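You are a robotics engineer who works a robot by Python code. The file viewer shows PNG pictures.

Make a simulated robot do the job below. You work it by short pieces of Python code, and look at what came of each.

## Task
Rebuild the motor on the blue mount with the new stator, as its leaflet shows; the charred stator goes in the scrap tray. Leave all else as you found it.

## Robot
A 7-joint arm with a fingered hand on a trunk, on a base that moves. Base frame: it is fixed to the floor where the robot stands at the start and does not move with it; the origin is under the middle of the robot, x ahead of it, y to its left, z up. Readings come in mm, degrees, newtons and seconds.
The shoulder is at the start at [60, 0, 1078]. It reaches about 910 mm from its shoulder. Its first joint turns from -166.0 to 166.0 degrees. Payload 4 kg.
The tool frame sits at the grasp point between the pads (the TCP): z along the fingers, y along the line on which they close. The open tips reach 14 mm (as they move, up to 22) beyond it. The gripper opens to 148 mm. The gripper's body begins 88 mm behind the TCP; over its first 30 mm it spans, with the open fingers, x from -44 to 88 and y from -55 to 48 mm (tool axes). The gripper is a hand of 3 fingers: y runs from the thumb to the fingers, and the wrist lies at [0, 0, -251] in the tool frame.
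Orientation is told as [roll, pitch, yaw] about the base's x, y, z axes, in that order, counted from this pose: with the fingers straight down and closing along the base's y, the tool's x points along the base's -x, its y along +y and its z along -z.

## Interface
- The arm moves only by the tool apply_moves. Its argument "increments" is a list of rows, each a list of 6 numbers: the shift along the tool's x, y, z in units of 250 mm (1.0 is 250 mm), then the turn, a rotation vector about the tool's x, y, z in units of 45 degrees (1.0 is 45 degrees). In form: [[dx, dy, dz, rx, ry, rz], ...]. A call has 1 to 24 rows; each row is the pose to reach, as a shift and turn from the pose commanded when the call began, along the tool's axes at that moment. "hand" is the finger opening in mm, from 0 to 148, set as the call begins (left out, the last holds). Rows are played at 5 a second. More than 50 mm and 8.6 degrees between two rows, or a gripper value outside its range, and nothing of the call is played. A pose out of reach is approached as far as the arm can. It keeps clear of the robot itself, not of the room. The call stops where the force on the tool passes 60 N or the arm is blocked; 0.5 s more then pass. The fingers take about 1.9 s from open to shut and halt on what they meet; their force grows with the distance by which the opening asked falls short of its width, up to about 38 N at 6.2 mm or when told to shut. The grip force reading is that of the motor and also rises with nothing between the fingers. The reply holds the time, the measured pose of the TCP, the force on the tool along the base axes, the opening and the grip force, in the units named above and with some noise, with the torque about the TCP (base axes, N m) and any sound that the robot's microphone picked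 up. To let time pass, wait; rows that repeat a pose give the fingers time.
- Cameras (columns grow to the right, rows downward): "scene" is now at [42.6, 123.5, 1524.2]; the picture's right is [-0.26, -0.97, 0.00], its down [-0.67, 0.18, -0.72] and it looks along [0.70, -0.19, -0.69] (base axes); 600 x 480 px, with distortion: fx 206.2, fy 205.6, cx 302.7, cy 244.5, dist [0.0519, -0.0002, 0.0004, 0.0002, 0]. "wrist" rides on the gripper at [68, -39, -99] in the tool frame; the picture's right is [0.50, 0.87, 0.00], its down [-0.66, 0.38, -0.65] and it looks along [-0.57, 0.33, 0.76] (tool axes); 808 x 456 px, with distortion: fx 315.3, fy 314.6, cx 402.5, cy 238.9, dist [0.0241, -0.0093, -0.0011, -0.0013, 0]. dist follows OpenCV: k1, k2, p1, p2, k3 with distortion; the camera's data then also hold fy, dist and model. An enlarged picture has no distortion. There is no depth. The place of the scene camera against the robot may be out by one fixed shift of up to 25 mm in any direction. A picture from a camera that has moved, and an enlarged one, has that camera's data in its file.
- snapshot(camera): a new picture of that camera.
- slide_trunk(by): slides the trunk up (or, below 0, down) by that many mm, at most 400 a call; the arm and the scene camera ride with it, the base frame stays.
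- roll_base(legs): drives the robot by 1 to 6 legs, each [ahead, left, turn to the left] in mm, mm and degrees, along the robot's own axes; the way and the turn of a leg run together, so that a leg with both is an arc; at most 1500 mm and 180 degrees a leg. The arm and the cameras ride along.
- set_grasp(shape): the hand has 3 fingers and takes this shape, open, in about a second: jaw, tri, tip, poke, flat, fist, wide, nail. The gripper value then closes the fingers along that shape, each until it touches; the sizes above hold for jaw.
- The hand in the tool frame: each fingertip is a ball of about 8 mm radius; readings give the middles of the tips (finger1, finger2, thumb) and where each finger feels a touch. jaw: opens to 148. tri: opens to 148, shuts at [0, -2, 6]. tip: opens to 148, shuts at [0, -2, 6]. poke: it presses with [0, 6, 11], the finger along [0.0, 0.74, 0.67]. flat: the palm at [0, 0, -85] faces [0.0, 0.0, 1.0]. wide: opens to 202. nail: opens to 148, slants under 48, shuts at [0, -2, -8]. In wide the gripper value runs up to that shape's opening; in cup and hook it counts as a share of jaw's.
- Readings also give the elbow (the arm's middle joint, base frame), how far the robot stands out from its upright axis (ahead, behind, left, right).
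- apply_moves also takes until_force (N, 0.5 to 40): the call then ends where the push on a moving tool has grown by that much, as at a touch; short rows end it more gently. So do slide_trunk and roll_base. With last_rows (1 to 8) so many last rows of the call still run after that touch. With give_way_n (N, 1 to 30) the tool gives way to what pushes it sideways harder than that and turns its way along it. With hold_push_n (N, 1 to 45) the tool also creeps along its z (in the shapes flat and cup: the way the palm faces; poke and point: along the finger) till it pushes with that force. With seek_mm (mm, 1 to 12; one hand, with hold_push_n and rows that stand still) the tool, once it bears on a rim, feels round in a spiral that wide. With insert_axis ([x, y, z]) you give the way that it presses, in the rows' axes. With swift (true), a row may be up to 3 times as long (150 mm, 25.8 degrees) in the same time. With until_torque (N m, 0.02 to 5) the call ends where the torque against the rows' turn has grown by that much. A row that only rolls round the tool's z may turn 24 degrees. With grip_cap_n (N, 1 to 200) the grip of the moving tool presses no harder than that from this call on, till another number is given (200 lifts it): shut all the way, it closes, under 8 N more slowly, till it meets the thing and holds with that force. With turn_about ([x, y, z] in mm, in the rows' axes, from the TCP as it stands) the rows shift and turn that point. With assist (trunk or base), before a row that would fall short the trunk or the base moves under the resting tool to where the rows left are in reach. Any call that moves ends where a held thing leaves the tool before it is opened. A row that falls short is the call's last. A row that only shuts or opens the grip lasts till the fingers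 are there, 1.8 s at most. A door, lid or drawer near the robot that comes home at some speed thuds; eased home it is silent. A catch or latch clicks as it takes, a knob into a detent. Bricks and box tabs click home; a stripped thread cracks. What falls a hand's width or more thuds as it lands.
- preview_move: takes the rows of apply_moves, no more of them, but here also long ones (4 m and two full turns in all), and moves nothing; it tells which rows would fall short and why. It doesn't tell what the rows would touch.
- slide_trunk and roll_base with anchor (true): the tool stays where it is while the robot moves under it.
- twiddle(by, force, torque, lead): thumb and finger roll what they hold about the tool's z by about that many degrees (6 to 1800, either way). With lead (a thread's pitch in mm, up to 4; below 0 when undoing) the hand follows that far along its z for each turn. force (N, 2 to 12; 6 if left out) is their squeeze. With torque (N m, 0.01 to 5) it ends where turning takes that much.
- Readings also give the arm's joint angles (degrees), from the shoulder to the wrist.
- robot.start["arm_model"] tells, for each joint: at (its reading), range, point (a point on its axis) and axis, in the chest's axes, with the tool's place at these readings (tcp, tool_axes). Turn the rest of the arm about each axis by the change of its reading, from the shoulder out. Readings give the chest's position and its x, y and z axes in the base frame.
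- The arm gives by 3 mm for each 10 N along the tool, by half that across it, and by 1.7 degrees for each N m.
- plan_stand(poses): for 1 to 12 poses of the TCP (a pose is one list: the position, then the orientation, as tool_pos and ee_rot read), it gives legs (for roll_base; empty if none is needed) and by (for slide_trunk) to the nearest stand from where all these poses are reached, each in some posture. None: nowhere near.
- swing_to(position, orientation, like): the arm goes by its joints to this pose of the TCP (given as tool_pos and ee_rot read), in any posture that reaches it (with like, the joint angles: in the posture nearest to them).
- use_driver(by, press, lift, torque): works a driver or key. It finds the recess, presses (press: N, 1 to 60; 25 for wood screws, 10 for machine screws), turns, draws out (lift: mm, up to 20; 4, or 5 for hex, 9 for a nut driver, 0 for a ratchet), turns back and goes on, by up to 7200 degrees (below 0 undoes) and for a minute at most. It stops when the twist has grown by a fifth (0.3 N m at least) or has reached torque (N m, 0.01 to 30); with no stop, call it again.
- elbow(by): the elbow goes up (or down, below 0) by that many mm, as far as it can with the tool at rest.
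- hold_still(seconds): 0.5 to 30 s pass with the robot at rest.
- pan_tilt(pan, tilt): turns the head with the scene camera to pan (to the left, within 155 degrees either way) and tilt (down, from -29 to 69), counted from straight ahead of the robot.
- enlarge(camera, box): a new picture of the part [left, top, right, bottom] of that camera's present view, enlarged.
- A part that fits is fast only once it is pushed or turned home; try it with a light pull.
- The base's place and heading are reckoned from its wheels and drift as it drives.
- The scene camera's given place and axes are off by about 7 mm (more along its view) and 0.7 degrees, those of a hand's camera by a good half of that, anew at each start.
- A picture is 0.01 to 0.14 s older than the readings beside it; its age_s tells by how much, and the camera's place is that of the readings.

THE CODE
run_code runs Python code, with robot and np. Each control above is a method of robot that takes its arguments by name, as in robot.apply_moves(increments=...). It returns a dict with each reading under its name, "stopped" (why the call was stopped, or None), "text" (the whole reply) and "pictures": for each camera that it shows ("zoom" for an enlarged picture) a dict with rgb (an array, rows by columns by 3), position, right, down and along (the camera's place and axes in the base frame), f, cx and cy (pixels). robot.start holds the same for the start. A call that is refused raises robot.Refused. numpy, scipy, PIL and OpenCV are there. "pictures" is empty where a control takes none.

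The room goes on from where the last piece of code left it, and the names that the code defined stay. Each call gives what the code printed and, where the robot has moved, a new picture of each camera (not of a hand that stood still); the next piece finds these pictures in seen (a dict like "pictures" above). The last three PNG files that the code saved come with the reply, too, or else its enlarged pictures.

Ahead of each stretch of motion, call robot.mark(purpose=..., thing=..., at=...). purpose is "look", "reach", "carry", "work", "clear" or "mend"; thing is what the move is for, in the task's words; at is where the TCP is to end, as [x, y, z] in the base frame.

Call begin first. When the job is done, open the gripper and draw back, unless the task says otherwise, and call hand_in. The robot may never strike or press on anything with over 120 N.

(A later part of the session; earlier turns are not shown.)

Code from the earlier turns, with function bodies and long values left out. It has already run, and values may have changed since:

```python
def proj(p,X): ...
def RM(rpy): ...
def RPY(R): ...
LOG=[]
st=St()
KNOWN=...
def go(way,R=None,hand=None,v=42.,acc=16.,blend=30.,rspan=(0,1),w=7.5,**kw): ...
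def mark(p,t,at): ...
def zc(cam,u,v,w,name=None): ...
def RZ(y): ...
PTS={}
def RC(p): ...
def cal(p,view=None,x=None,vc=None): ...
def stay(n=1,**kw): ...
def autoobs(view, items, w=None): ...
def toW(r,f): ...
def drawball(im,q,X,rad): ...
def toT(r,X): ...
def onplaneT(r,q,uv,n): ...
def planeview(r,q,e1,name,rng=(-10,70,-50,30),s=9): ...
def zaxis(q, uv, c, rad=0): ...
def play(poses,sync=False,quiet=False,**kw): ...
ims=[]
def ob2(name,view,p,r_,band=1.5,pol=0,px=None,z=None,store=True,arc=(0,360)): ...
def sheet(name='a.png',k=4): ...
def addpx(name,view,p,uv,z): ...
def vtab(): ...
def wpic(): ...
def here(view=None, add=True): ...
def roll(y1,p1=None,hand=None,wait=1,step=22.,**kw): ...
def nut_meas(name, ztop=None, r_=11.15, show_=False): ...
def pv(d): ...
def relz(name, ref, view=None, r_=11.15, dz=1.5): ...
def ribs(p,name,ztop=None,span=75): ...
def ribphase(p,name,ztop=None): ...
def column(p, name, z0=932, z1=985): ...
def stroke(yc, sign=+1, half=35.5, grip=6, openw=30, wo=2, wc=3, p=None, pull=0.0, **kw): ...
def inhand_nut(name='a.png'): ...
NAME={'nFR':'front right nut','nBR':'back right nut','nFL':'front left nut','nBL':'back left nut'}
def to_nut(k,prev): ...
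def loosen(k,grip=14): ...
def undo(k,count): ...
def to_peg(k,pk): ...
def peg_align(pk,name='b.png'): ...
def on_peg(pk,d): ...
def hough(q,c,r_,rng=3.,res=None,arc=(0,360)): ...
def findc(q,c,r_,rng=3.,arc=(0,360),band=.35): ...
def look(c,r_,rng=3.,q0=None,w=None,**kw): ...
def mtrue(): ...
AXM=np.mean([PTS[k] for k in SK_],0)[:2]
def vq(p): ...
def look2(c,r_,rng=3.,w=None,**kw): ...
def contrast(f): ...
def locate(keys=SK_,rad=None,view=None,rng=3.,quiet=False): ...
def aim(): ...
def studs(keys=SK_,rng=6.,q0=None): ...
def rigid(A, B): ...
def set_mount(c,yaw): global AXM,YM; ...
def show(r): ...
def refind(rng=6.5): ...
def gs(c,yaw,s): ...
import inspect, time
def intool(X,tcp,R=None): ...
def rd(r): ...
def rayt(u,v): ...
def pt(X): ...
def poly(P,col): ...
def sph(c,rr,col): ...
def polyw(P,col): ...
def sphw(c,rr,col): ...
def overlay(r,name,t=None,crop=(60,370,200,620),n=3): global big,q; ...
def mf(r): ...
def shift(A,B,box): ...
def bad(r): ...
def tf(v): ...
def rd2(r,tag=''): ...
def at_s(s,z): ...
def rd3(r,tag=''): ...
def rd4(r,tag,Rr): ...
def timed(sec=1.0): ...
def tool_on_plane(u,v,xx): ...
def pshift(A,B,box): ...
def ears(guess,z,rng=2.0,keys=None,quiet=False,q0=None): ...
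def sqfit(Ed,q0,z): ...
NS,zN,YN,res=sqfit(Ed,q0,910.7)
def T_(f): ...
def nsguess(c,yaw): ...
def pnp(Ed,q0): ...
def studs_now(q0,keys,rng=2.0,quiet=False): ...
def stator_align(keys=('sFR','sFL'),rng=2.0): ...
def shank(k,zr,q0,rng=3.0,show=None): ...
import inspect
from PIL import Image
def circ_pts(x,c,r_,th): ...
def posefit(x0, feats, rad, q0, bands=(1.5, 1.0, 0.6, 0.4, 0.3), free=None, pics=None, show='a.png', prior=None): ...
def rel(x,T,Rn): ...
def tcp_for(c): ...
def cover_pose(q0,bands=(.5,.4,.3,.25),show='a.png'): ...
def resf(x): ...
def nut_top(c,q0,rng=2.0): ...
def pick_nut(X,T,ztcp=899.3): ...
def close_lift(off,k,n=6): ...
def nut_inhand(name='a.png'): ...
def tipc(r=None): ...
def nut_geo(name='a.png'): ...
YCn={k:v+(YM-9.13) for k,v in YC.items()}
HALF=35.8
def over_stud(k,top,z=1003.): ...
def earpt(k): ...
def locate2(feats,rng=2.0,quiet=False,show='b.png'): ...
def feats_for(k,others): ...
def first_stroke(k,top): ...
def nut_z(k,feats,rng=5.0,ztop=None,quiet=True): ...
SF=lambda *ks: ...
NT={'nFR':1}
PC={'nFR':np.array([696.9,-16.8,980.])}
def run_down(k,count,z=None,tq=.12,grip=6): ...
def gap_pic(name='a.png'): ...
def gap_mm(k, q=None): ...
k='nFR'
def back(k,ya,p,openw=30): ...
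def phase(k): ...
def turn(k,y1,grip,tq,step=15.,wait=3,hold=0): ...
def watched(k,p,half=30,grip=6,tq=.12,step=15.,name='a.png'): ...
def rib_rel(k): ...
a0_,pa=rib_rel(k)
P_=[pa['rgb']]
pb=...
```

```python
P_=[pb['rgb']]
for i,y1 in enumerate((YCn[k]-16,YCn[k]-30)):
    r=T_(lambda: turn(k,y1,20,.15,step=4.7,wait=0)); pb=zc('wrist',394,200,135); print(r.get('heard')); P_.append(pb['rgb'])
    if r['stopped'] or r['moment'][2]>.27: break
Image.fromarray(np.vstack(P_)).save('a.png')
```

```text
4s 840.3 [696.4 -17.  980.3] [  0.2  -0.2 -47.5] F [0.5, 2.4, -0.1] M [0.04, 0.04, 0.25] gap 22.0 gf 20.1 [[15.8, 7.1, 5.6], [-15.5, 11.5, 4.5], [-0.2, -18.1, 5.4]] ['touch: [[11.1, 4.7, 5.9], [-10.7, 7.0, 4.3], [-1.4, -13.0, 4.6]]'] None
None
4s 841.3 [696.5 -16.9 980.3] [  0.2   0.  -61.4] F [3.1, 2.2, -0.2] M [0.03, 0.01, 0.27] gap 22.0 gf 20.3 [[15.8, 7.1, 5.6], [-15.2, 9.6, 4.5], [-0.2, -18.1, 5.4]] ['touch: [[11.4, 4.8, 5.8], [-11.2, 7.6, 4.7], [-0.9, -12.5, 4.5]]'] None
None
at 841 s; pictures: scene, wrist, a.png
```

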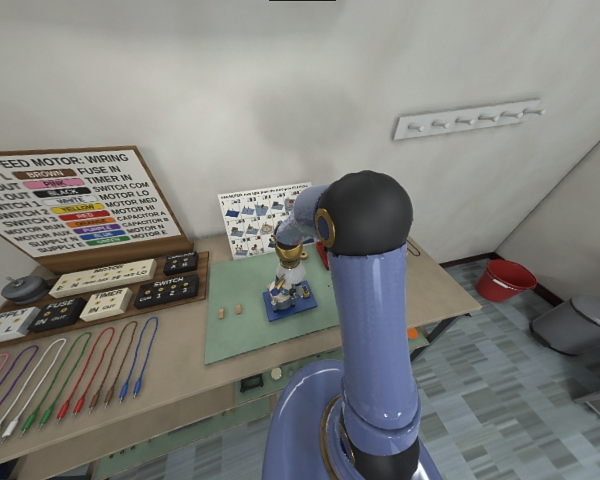

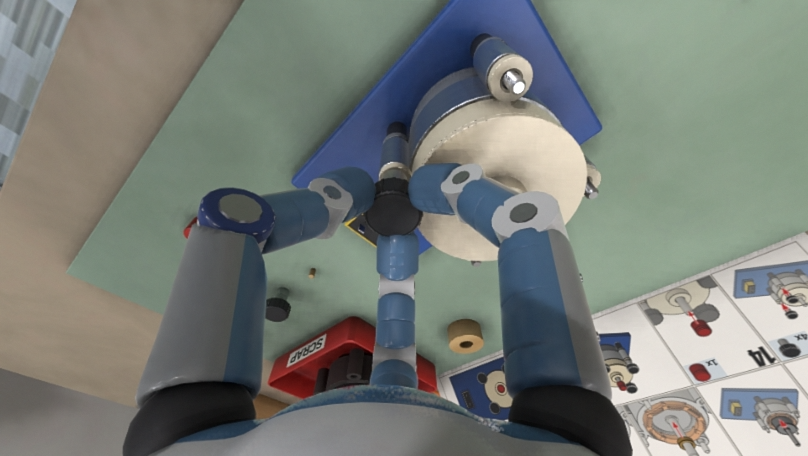

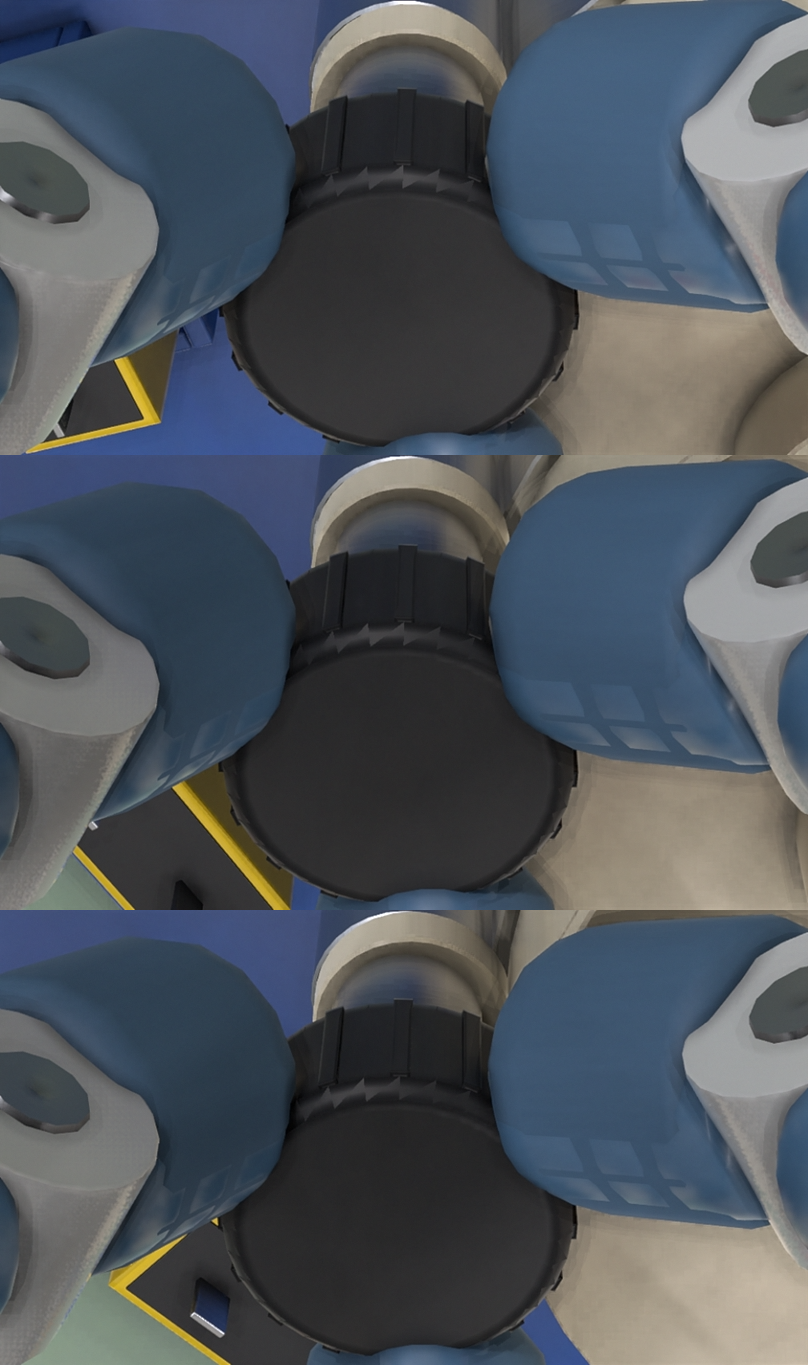

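```python
NUTP={'p1':np.array([778.0,-166.3]),'p2':np.array([786.3,-215.3]),'p3':np.array([794.6,-264.3]),'p4':np.array([803.,-313.])}
def fetch(prev,k,pk):
    p=st.p.copy(); mark('clear',NAME[prev],p+[0,0,40]); r=play([(p,st.R),(p+[0,0,2],st.R)],hand=34,quiet=True)
    n=NUTP[pk]; mark('reach',NAME[k],[n[0],n[1]-2,900])
    h=1010 if prev in('nFR','nBR') else 1030
    way=[[p[0],p[1],h],[(p[0]+n[0])/2,-100,h],[n[0]+1,n[1]-2,975],[n[0]+1,n[1]-2,928]]
    r=T_(lambda: go(way,RZ(-19),hand=40,blend=30,rspan=(.15,.9),quiet=True))
    q0=cal(wpic()); T=q0['position']-RM(st.last['ee_rot'])@mtrue(); ims.clear()
    c=hough(cal(zc('wrist',*proj(q0,np.r_[n,898.])[0],135)),np.r_[n,898.],11.15,5.)
    c,X,inl=nut_top(c,q0,1.5); print('T',np.round(T,2),'nut',np.round(c,2),np.round(X,2),inl); sheet('a.png')
    return c,T
c,T=fetch('nFR','nBL','p2')
```

```text
2s 845.6 [ 787.  -217.7  926.2] [  0.4  -0.1 -18.9] F [0.6, 1.1, -0.1] M [-0.02, -0.02, 0.02] gap 40.2 gf 0.2 [[24.1, 13.6, 5.9], [-24.3, 14.3, 6.4], [-0.6, -28.4, 6.3]] [] None
T [ 787.29 -217.87  927.03] nut [ 787.61 -215.62  898.  ] [ 786.42 -215.83  899.98] 117
at 846 s; pictures: scene, wrist, a.png
```

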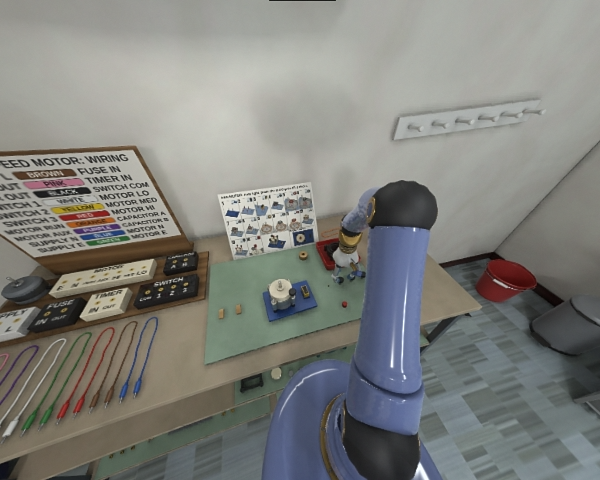

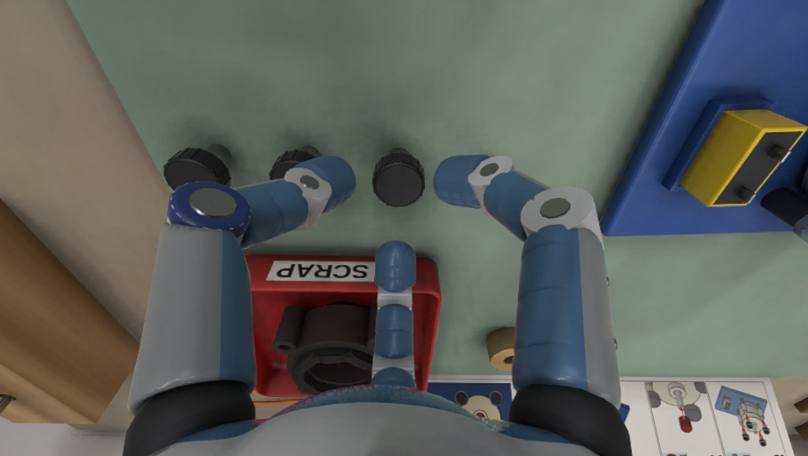

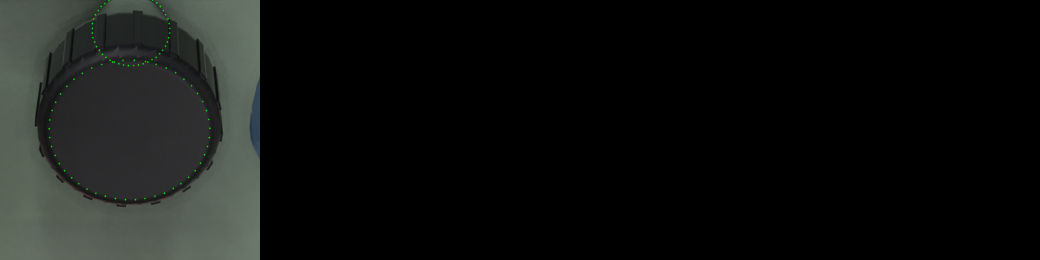

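```python
def take(k,c,T,ztcp=899.6):
    tgt_=np.r_[(np.array(c[:2])-(st.R@[0.2,1.5,0])[:2]),ztcp]; cmd=st.p+(tgt_-T)
    r=go([np.r_[cmd[:2],st.p[2]-10],cmd],v=14,acc=10,blend=8,quiet=True); rd(r)
    q0=cal(wpic()); Rn=RM(st.last['ee_rot']); T2=q0['position']-Rn@mtrue(); ims.clear()
    c2,X2,inl=nut_top(T2+st.R@[0.5,1.7,1.],q0,2.5); off=Rn.T@((c2+X2)/2-T2); print('nut in tool',np.round(off,2),inl); ims.clear()
    if inl<90 or np.hypot(off[0],off[1]-1.5)>4: return None
    p=st.p+st.R@np.array([(off[0]-.5)*.6,(off[1]-1.5)*.6,0])
    r=play([(p,st.R)]*5,hand=0,grip_cap_n=6,quiet=True); rd(r)
    if r['gripper_force']<3.5: r=stay(2,hand=0,grip_cap_n=6,quiet=True); rd(r)
    mark('carry',NAME[k],np.r_[PTS[k][:2],981])
    r=play([(p+[0,0,z],st.R) for z in (2,6,12,22)],quiet=True); rd(r)
    return nut_geo('a.png')[0]
top=take('nBL',np.array([787.4,-215.7]),T)
```

```text
846.7 [ 788.2 -215.5  899.7] [  0.4  -0.1 -19. ] F [-0.1, -0.3, 0.5] M [-0.01, -0.01, 0.02] gap 40.2 gf 0.0 [[24.1, 13.6, 5.9], [-24.3, 14.3, 6.4], [-0.6, -28.4, 6.3]] [] None
nut in tool [ 1.87 -0.27  1.32] 116
848.0 [ 787.9 -217.4  901. ] [  0.4  -0.1 -19. ] F [1.6, 0.1, -0.4] M [0.0, -0.02, 0.01] gap 21.7 gf 5.8 [[17.7, 9.3, 6.0], [-16.8, 9.0, 5.3], [0.4, -18.0, 6.1]] ['mean force: [0.32, -0.06, 0.45]', 'touch: [[11.9, 6.1, 6.3], [-11.1, 7.3, 5.9], [0.2, -11.6, 5.8]]'] None
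849.3 [ 785.4 -218.1  921.8] [  0.4  -0.1 -19. ] F [0.1, 0.7, 0.5] M [0.02, 0.03, -0.03] gap 23.0 gf 4.6 [[17.7, 9.3, 6.0], [-16.8, 9.0, 5.3], [0.7, -18.8, 4.7]] ['touch: [[11.7, 6.0, 5.7], [-11.4, 6.8, 5.5], [0.4, -12.1, 5.9]]'] None
tips [0.53 0.5 ] by radius [ 2.02 -0.06 -0.01] top [0.62 0.67 2.11] 102
at 849 s; pictures: scene, wrist, a.png
```

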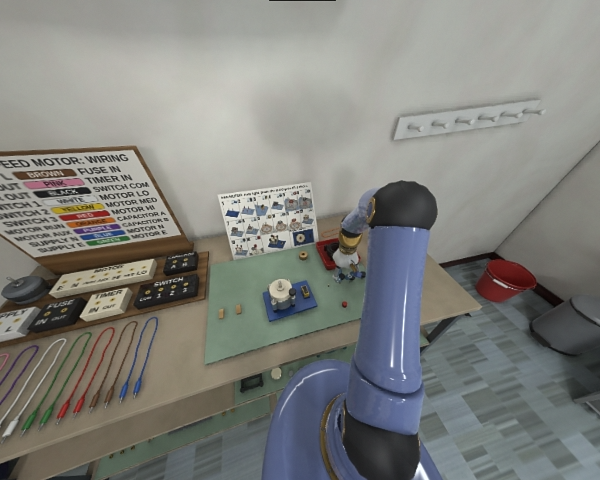

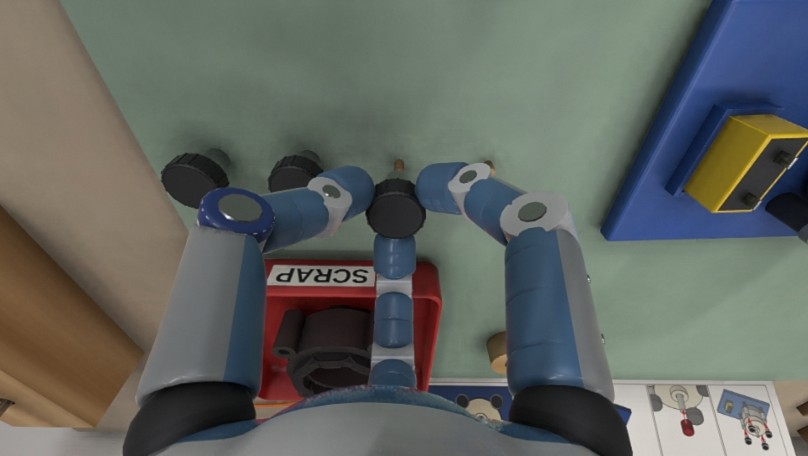

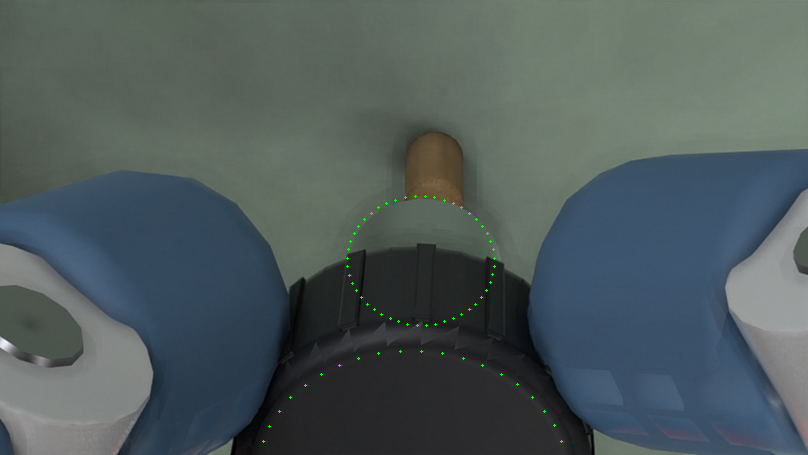

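```python
k='nBL'
r=T_(lambda: over_stud(k,top,z=1010.))
top,q0,q,T2,Rn=nut_geo('a.png')
SH=('shaft',np.r_[AXM,1001.3],3.3,.5)
T,Rn,sh_,q0=locate2(SF('sBL','sBR','sFL')+[SH],rng=5.0)
B=T+Rn@(top+[0,0,31]); print('nut end',B,'stud',PTS['s'+k[1:]],'d',PTS[k][:2]-B[:2])
```

```text
3s 852.9 [ 746.8   63.6 1010.9] [ 0.2 -0.1 63.9] F [0.5, 0.1, 0.7] M [0.0, -0.01, 0.01] gap 22.4 gf 6.0 [[17.7, 9.3, 6.0], [-16.8, 9.0, 5.3], [-0.3, -17.9, 5.7]] ['touch: [[12.3, 6.2, 5.7], [-10.8, 6.8, 6.7], [-0.2, -12.4, 5.0]]'] None
tips [0.52 1.11] by radius [1.72 0.38 0.69] top [0.48 1.04 2.57] 108
  sBL [1.12 1.45] r 1.95 120 ct 137 True
  sBR [0.97 1.89] r 1.95 120 ct 248 True
  sFL [1.53 1.61] r 1.99 111 ct 22 True
  shaft [1.4 1.2] r 3.52 68 ct 107 False
 shift [-1.02 -1.9   0.98 -0.02  0.02  0.02] cost 6.1 T [ 745.2    64.4  1010.63] cmd [ 746.59   64.41 1010.  ] read [746.8, 63.6, 1010.9]
nut end [743.97  64.51 977.07] stud [745.71  64.15 958.03] d [ 1.74 -0.37]
at 853 s; pictures: scene, wrist, a.png, b.png
```

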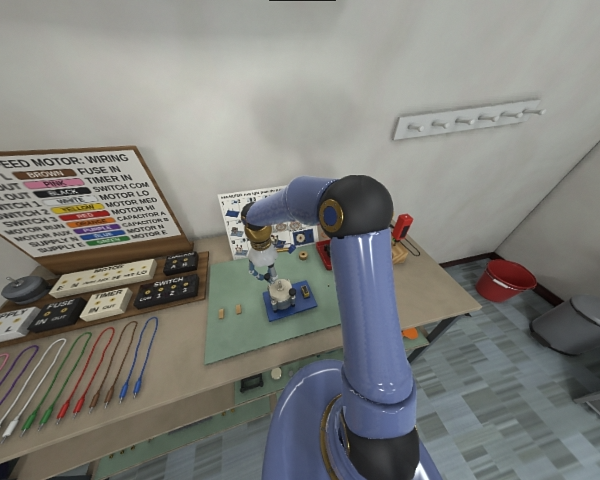

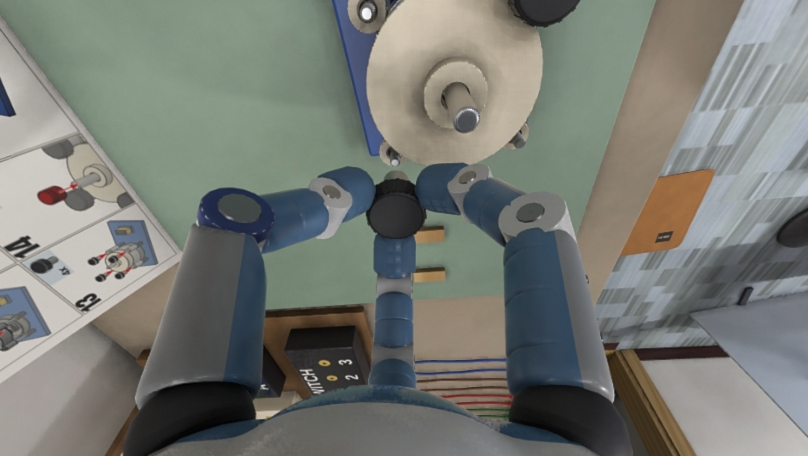

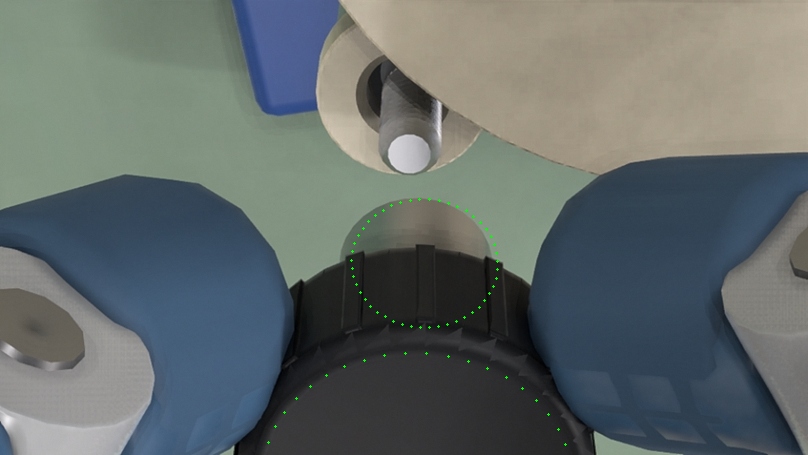

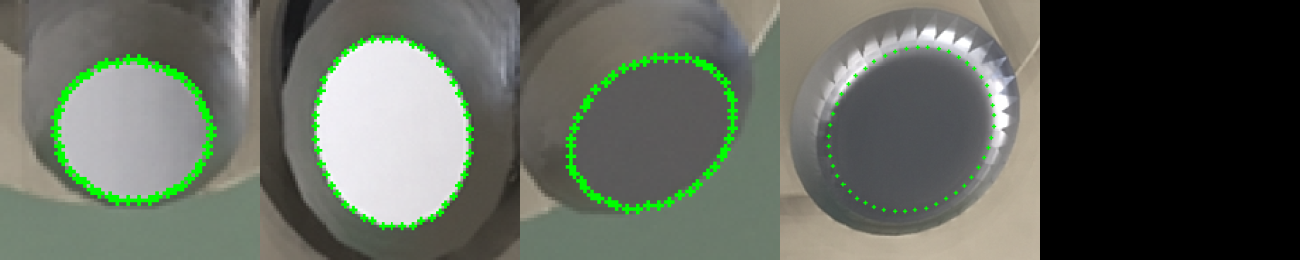

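```python
def onto_stud(d,zend):
    t=st.p+np.r_[d,0]; z0=st.p[2]
    zs=list(np.linspace(z0,zend+16,4)[1:])+list(np.linspace(zend+16,zend,9)[1:])
    return T_(lambda: play([(np.array([t[0],t[1],z]),st.R) for z in zs],quiet=True,until_force=2.5))
r=onto_stud([1.1,-.4],980.3)
top,q0,q,T2,Rn=nut_geo('a.png')
zt,T=nut_z(k,SF('sBR','sFL'),quiet=False,ztop=979.5)
```

```text
8s 855.8 [747.6  64.1 981.4] [ 0.2 -0.2 63.9] F [1.1, 2.6, -0.6] M [0.02, 0.04, 0.01] gap 22.2 gf 5.8 [[17.7, 9.3, 6.0], [-16.8, 9.0, 5.3], [-0.3, -17.9, 5.7]] ['touch: [[12.1, 5.6, 6.2], [-11.7, 6.9, 6.5], [0.5, -11.8, 4.3]]'] stopped in row 11: the force on the tool changed by as much as was asked; the commanded pose now lies on the row's line, as far along as the tool got
tips [0.52 1.11] by radius [1.27 0.45 1.23] top [0.41 0.9  2.53] 111
  sBR [0.15 0.9 ] r 1.98 120 ct 271 True
  sFL [-0.31  1.33] r 1.98 99 ct 27 True
 shift [-0.09 -0.8  -0.78 -0.02 -0.01  0.03] cost 1.7 T [746.65  64.57 982.3 ] cmd [747.69  64.01 981.4 ] read [747.6, 64.1, 981.4]
 nut top z 980.39 miss [-0.05 -0.  ] by radius [745.7   63.72 981.03] 110
at 856 s; pictures: scene, wrist, a.png
```

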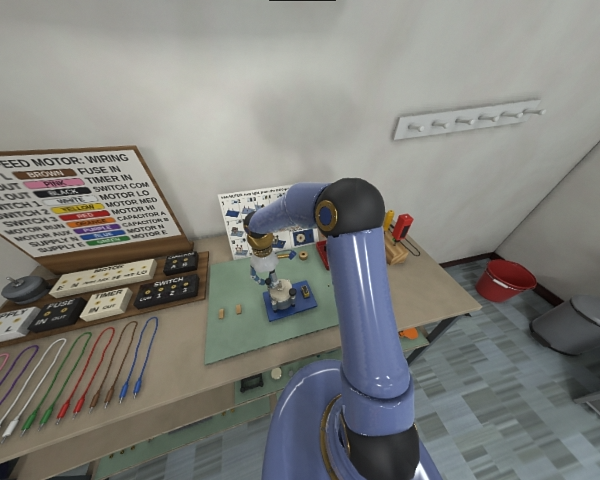

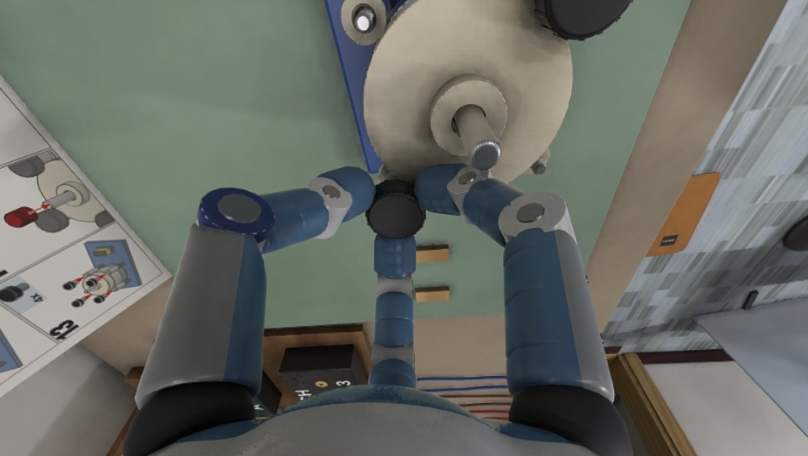

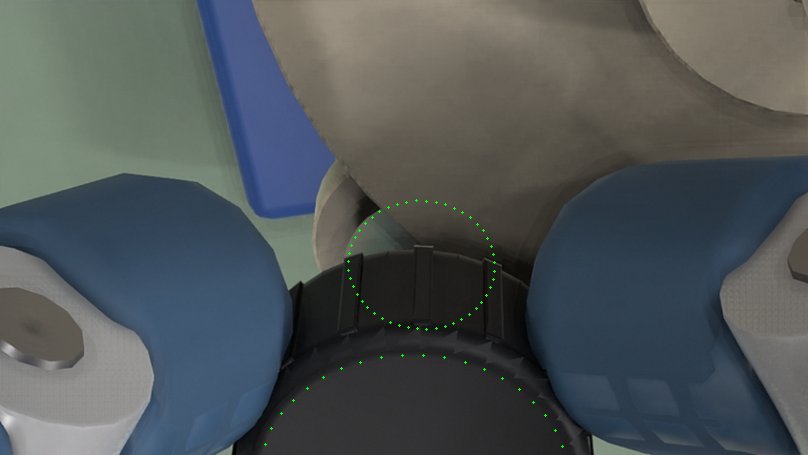

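```python
mark('work',NAME[k],np.r_[PTS[k][:2],980])
def first_stroke(k,top,dp=(0,0,-.8)):
    c=st.p+st.R@np.r_[top[:2],0]; y0=RPY(st.R)[2]; y1=YCn[k]-HALF; n=9; ps=[]
    for i in range(1,n+1):
        Ri=RZ(y0+(y1-y0)*i/n); ps.append((c-Ri@np.r_[top[:2],0]+np.array(dp)*min(1,i/3),Ri))
    return play(ps,quiet=True,until_torque=.25)
r=T_(lambda: first_stroke(k,top,(0.1,.3,-1.))); print(r.get('heard')); NT[k]=1
zt,T=nut_z(k,SF('sBR','sFL')+[SH],quiet=False,ztop=980); gap_pic();
```

```text
13s 858.0 [746.6  62.7 980.6] [ 0.3 -0.2 -7.7] F [2.4, 1.8, 0.3] M [0.05, 0.0, 0.01] gap 23.3 gf 6.3 [[17.0, 9.9, 6.3], [-16.8, 9.7, 5.6], [-0.3, -17.9, 5.7]] ['touch: [[11.2, 6.3, 6.4], [-11.0, 8.7, 6.3], [0.7, -12.1, 5.1]]'] None
None
  sBR [-0.29  0.44] r 1.97 120 ct 95 True
  sFL [0.67 2.38] r 1.96 120 ct 31 True
  shaft [0.44 1.14] r 3.36 95 ct 14 True
 shift [-0.29 -1.69 -0.44 -0.07 -0.06  0.48] cost 101.8 T [746.42  62.62 981.37] cmd [747.08  63.39 980.4 ] read [746.6, 62.7, 980.6]
 nut top z 980.57 miss [ 0.18 -0.46] by radius [745.9   63.12 980.71] 100
at 858 s; pictures: scene, wrist, a.png
```

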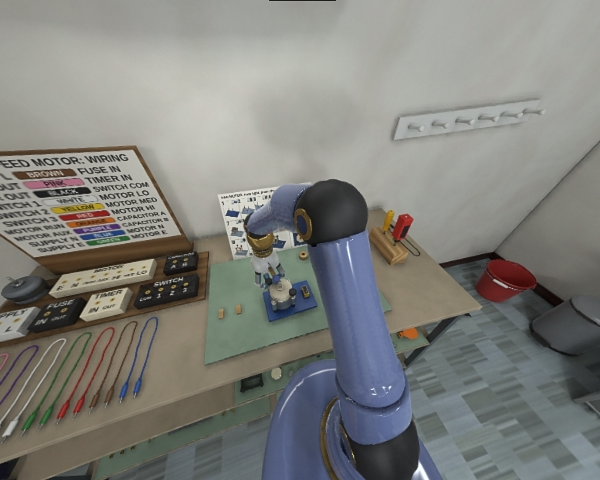

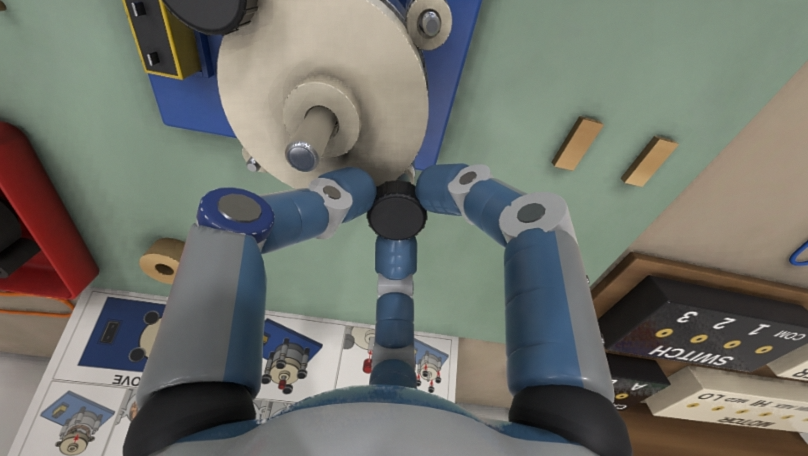

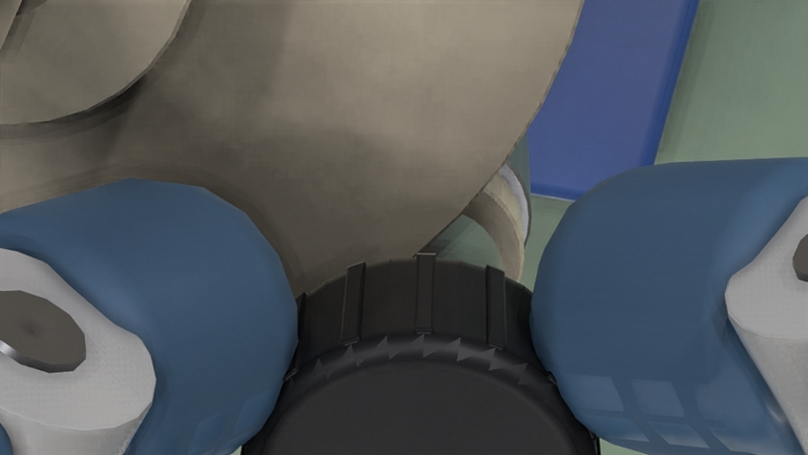

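```python
src=inspect.getsource(locate2).replace("x[3:]/.08]","x[3:]/[.08,.08,.6]]"); exec(src)
PC[k]=np.array([746.9,64.3,979.8])
t0=time.time(); r,tight=run_down(k,6); print(time.time()-t0,tight)
zt,T=nut_z(k,SF('sBR','sFL')+[SH],quiet=False,ztop=979); gap_pic();
```

```text
2 t=862.3 z 979.8 [747.9, 63.7, 980.2] yaw -8.0 F0 [0.  0.4 0. ] F [1.3, -0.2, 0.4]  Mz 0.02 gap 21.7  
3 t=866.3 z 979.8 [746.6, 65.5, 980.2] yaw -7.8 F0 [ 0.3 -0.3  0.7] F [-0.3, -0.6, -0.1]  Mz 0.03 gap 20.9  
4 t=870.5 z 979.8 [746.8, 65.9, 980.0] yaw -7.7 F0 [ 0.2 -0.7  0.8] F [1.1, 1.1, 0.1]  Mz 0.04 gap 22.3  
5 t=874.6 z 979.8 [747.0, 64.9, 979.1] yaw -7.8 F0 [-0.8  0.6 -0.3] F [0.0, 2.3, 0.2]  Mz 0.04 gap 19.3  
6 t=878.7 z 979.8 [746.5, 64.3, 979.5] yaw -8.1 F0 [ 0.1  0.1 -1.3] F [0.2, 1.0, 0.1]  Mz 0.01 gap 22.7  
7 t=882.7 z 979.8 [748.0, 64.4, 980.3] yaw -8.0 F0 [ 0.6  0.6 -0.4] F [1.3, 2.0, 0.8]  Mz 0.06 gap 22.5  
123.13403344154358 False
  sBR [1.76 0.56] r 1.96 120 ct 89 True
  sFL [2.23 1.37] r 1.96 117 ct 28 True
  shaft [ 3.28 -0.3 ] r 3.39 86 ct 21 True
 shift [-2.1  -1.3  -0.2  -0.05 -0.01  0.52] cost 19.2 T [745.45  63.77 980.11] cmd [746.9  64.3 979.8] read [748.0, 64.4, 980.3]
 nut top z 979.06 miss [ 0.   -0.01] by radius [745.5   63.37 979.69] 109
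at 883 s; pictures: scene, wrist, a.png
```

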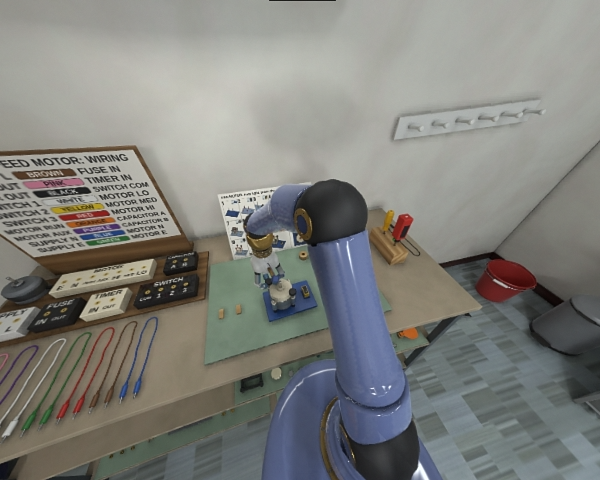

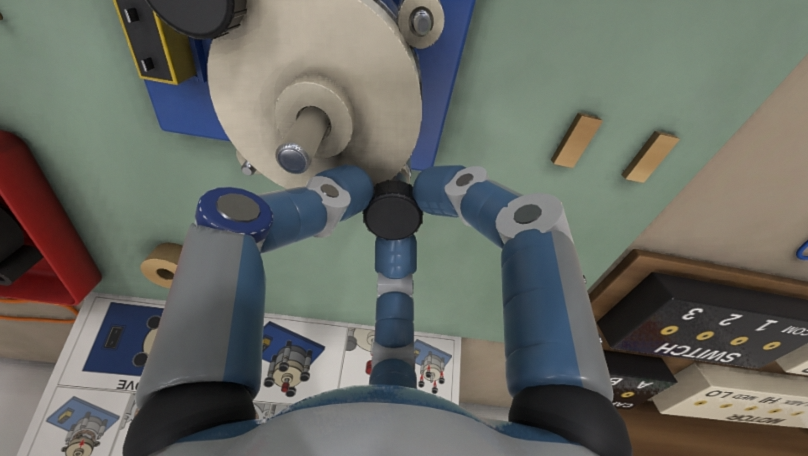

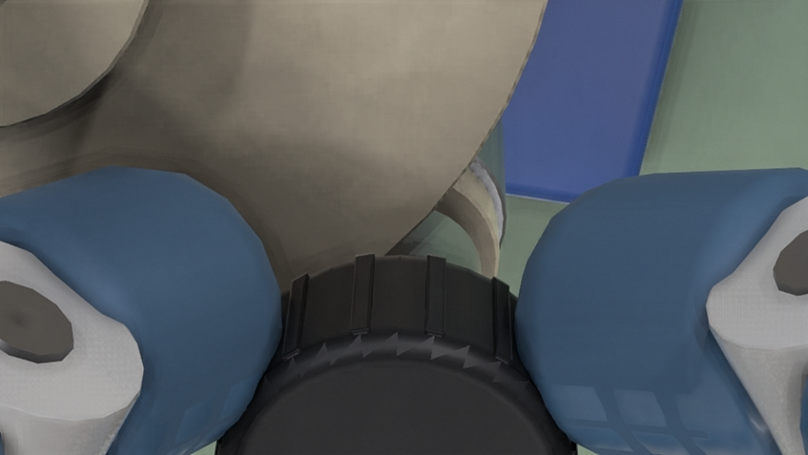

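```python
PC[k]=np.array([747.0,64.4,980.0])
t0=time.time(); r,tight=run_down(k,7); print(time.time()-t0,tight)
zt,T=nut_z(k,SF('sBR','sFL'),quiet=False,ztop=977.7)
```

```text
8 t=886.7 z 980.0 [747.0, 63.2, 981.0] yaw -7.9 F0 [ 0.1  1.9 -0.6] F [0.5, 2.9, 0.2]  Mz 0.06 gap 22.0  
9 t=890.8 z 980.0 [746.5, 63.6, 980.7] yaw -7.7 F0 [-0.8  0.3 -0.8] F [-0.6, 0.7, -0.3]  Mz 0.0 gap 21.9  
10 t=895.0 z 980.0 [747.1, 64.8, 978.7] yaw -7.7 F0 [-0.4  0.9  1.1] F [-0.9, -1.0, 0.4]  Mz 0.06 gap 22.1  
11 t=899.2 z 980.0 [746.1, 64.4, 981.5] yaw -7.8 F0 [-0.2 -0.8 -0.4] F [-0.6, 0.8, 0.3]  Mz 0.03 gap 21.7  
12 t=903.2 z 980.0 [746.6, 64.0, 981.3] yaw -7.9 F0 [ 0.1 -0.7  0. ] F [1.8, 3.2, -0.4]  Mz 0.02 gap 22.2  
13 t=907.7 z 980.0 [746.1, 64.6, 980.6] yaw -7.5 F0 [ 0.3 -0.5  0.7] F [0.4, 2.7, -0.3]  Mz 0.04 gap 24.2  
14 t=911.5 z 980.0 [746.9, 63.9, 980.3] yaw -7.8 F0 [-1.2 -0.3 -0.2] F [0.4, 0.6, 0.7]  Mz 0.02 gap 20.0  
128.30804347991943 False
  sBR [0.78 2.46] r 1.95 120 ct 88 True
  sFL [1.77 3.  ] r 1.95 118 ct 28 True
 shift [-1.63 -3.02  0.68 -0.05  0.01  0.54] cost 13.8 T [746.2   63.23 980.59] cmd [747.   64.4 980. ] read [746.9, 63.9, 980.3]
 nut top z 977.75 miss [-0.  0.] by radius [745.81  63.45 978.06] 97
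at 911 s; pictures: scene, wrist, 1807_zoom.png, 1808_zoom.png, 1809_zoom.png
```

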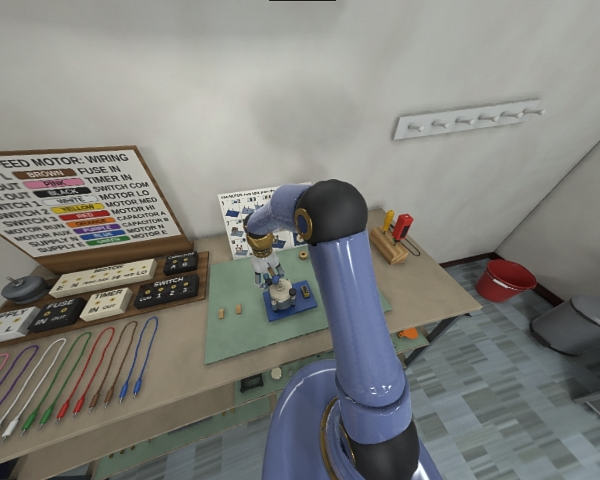

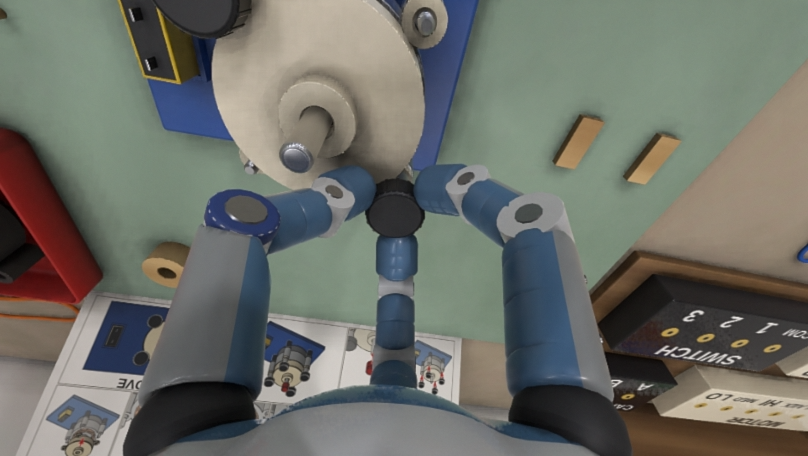

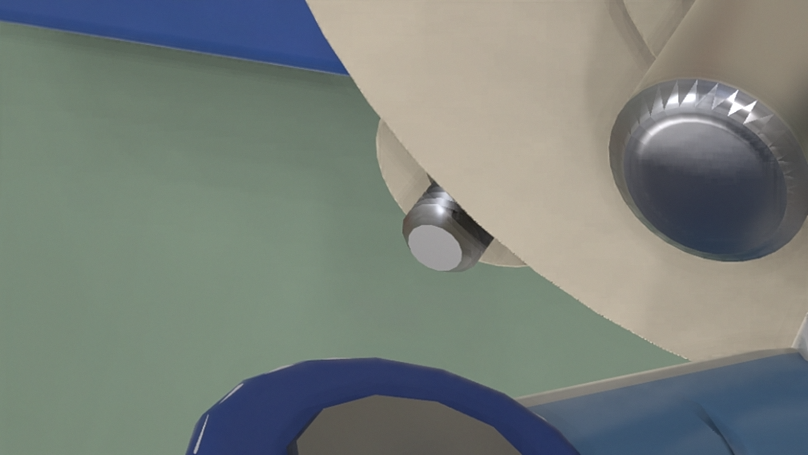

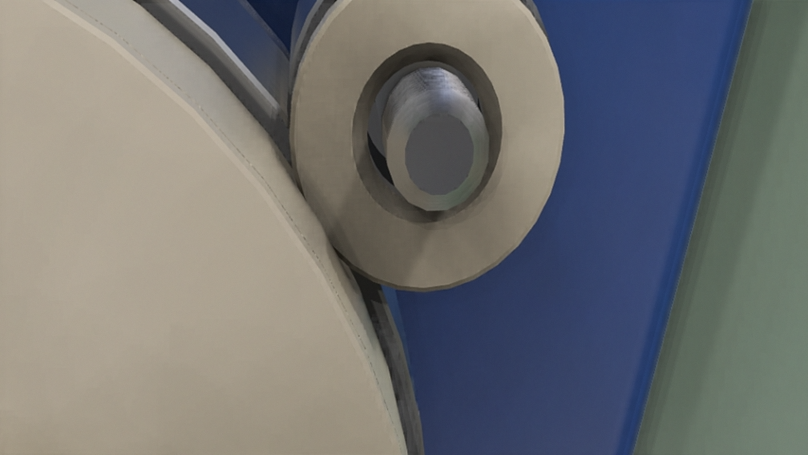

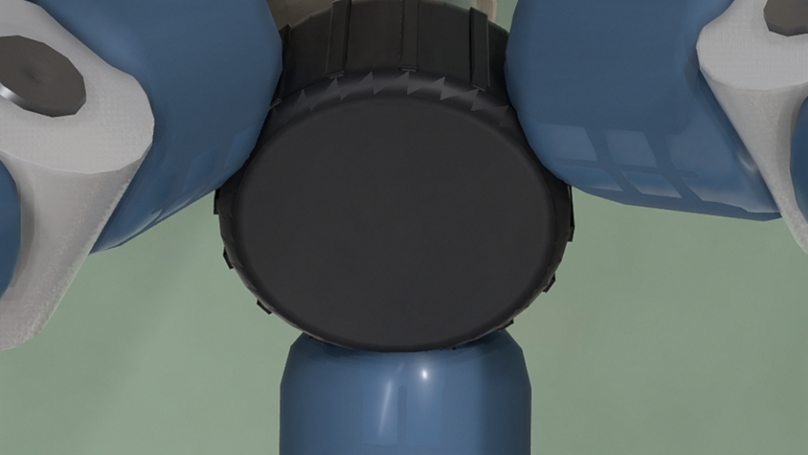

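```python
if not tight:
    t0=time.time(); r,tight=run_down(k,7); print(time.time()-t0,tight)
    zt,T=nut_z(k,SF('sBR','sFL'),quiet=False,ztop=976.7); gap_pic();
```

```text
15 t=915.7 z 980.0 [747.1, 64.3, 979.9] yaw -7.7 F0 [-1.3 -0.2  0.1] F [0.8, 1.4, 0.5]  Mz 0.0 gap 23.4  
16 t=919.7 z 980.0 [747.5, 64.0, 981.5] yaw -7.7 F0 [ 0.2  0.7 -0.5] F [0.8, 2.5, 0.1]  Mz 0.03 gap 22.7  
17 t=923.7 z 980.0 [746.8, 63.2, 979.8] yaw -7.6 F0 [-0.7 -0.2  0.4] F [-1.4, 1.2, -0.4]  Mz 0.03 gap 20.8  
18 t=928.3 z 980.0 [747.5, 64.5, 980.2] yaw -7.8 F0 [-1.2 -0.4 -0.4] F [-1.2, 0.4, 0.5]  Mz -0.01 gap 22.0  
19 t=932.3 z 980.0 [747.4, 64.9, 981.2] yaw -7.9 F0 [ 0.  -0.6  0.1] F [0.4, 1.9, -0.3]  Mz 0.07 gap 21.4  
20 t=936.3 z 980.0 [745.9, 63.2, 981.3] yaw -8.0 F0 [-0.2  0.1  0.1] F [1.5, 1.3, 0.0]  Mz 0.02 gap 20.9  
21 t=940.5 z 980.0 [748.0, 63.6, 980.3] yaw -7.8 F0 [-0.3  0.2 -0.5] F [0.1, 2.0, -0.2]  Mz -0.01 gap 18.9  
133.93765997886658 False
  sBR [0.81 2.49] r 1.95 120 ct 90 True
  sFL [1.77 3.1 ] r 1.95 120 ct 26 True
 shift [-1.62 -3.11  0.61 -0.05  0.01  0.56] cost 14.3 T [745.92  64.05 980.57] cmd [747.   64.4 980. ] read [748.0, 63.6, 980.3]
 nut top z 976.44 miss [ 0.   -0.01] by radius [745.83  63.41 976.73] 109
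at 940 s; pictures: scene, wrist, a.png
```

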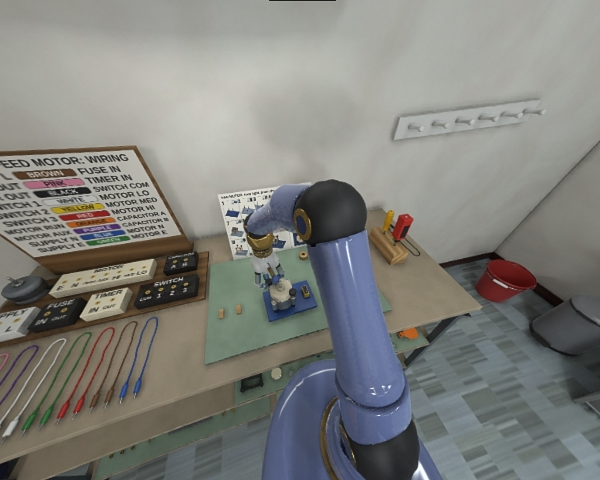

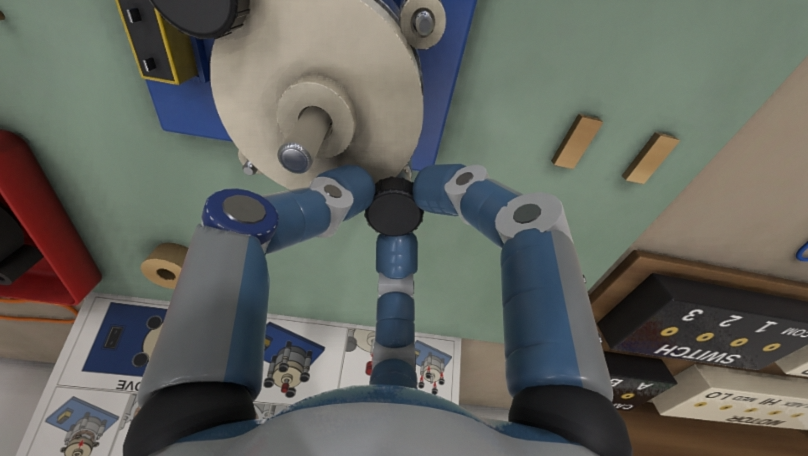

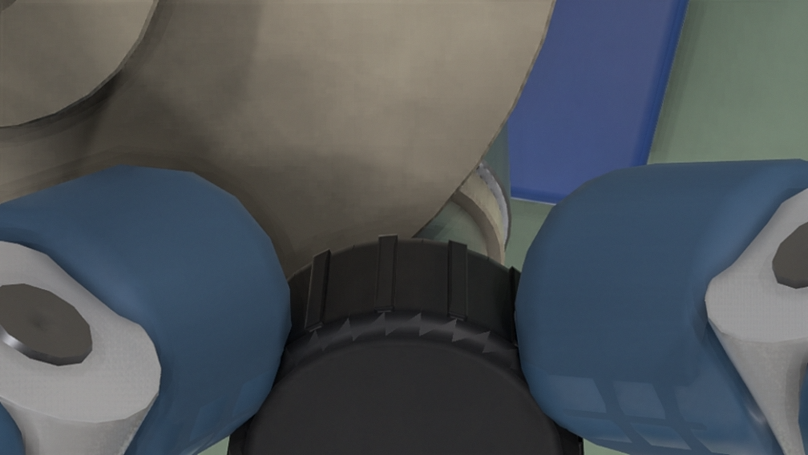

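```python
def firm(k,p,grip=18,tq=.24,half=HALF,step=9.):
    r=back(k,YCn[k]+half,np.array(p,float)); pa=zc('wrist',394,200,135)
    r=T_(lambda: turn(k,YCn[k]-half,grip,tq,step)); NT[k]+=1
    pb=zc('wrist',394,200,135); print(NT[k],r.get('heard'))
    Image.fromarray(np.vstack([pa['rgb'],pb['rgb']])).save('a.png'); return r
PC[k]=np.array([747.0,64.6,980.1])
r=firm(k,PC[k],grip=14)
```

```text
12s 945.7 [747.4  63.2 980.5] [-0.1 -0.1 -7.4] F [0.5, -0.6, 0.6] M [0.0, -0.01, 0.11] gap 19.5 gf 14.0 [[16.4, 8.1, 6.2], [-14.9, 10.7, 6.1], [0.4, -18.2, 5.6]] ['touch: [[10.6, 5.9, 5.6], [-11.4, 8.4, 5.9], [0.4, -13.1, 6.3]]'] None
22 None
at 946 s; pictures: scene, wrist, a.png
```

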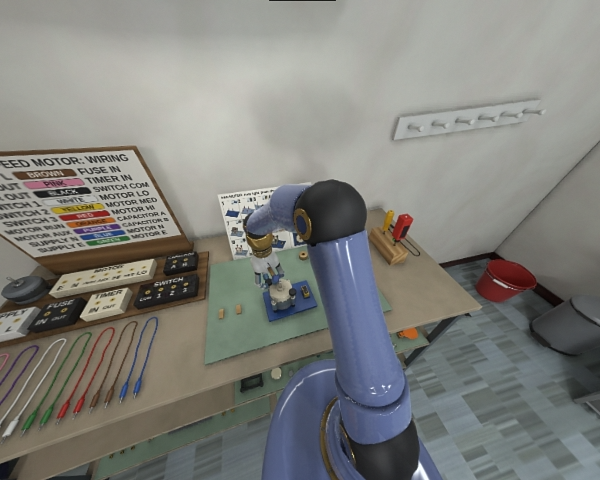

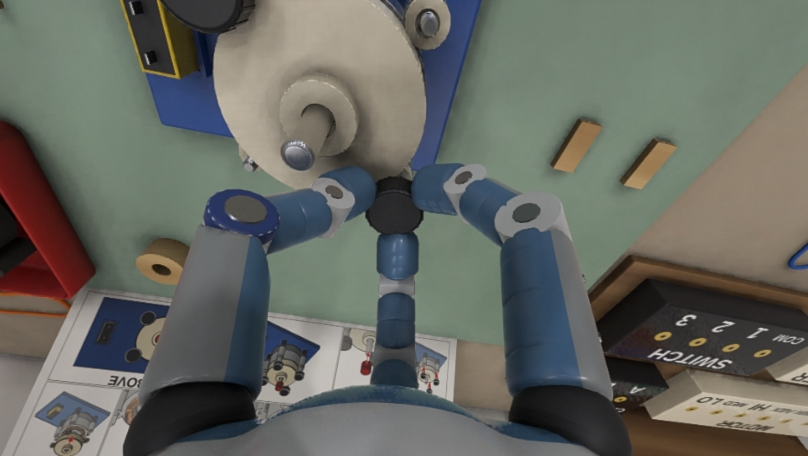

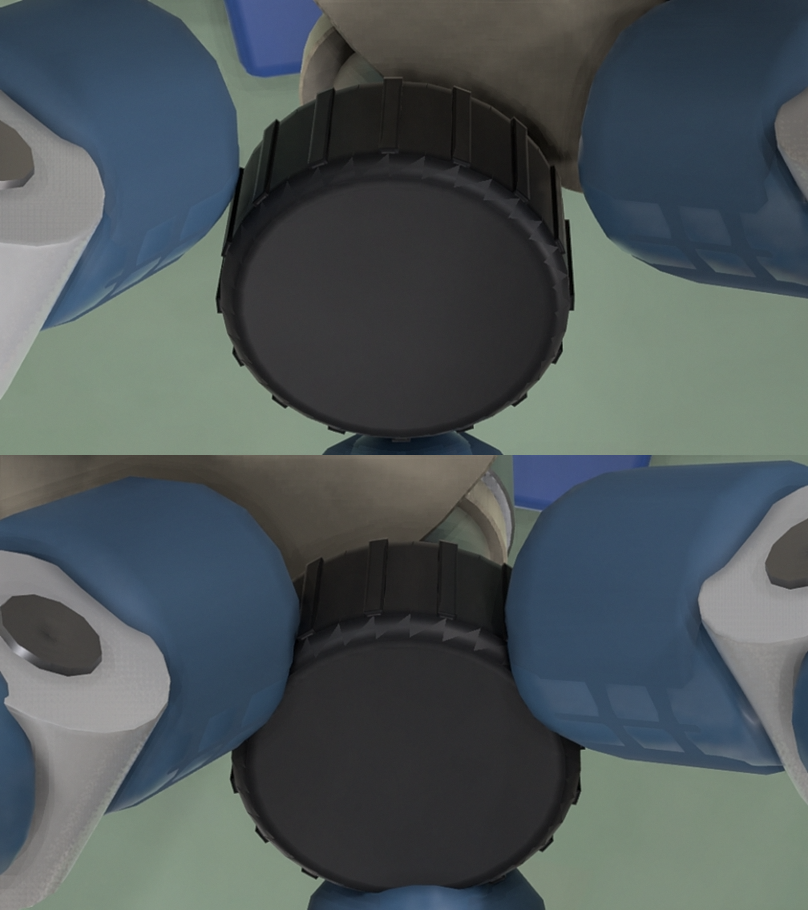

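```python
r=firm(k,PC[k],grip=20,tq=.29,half=33.,step=7.)
```

```text
23s 952.8 [748.4  64.3 980. ] [ 0.2 -0.2 -4.4] F [3.6, -0.7, 0.6] M [-0.04, 0.01, 0.26] gap 19.6 gf 19.8 [[15.5, 7.4, 5.7], [-14.7, 9.9, 4.8], [0.0, -18.2, 6.4]] ['touch: [[11.4, 6.1, 6.1], [-10.6, 7.1, 5.0], [0.8, -13.0, 6.0]]'] None
23 None
at 953 s; pictures: scene, wrist, a.png
```

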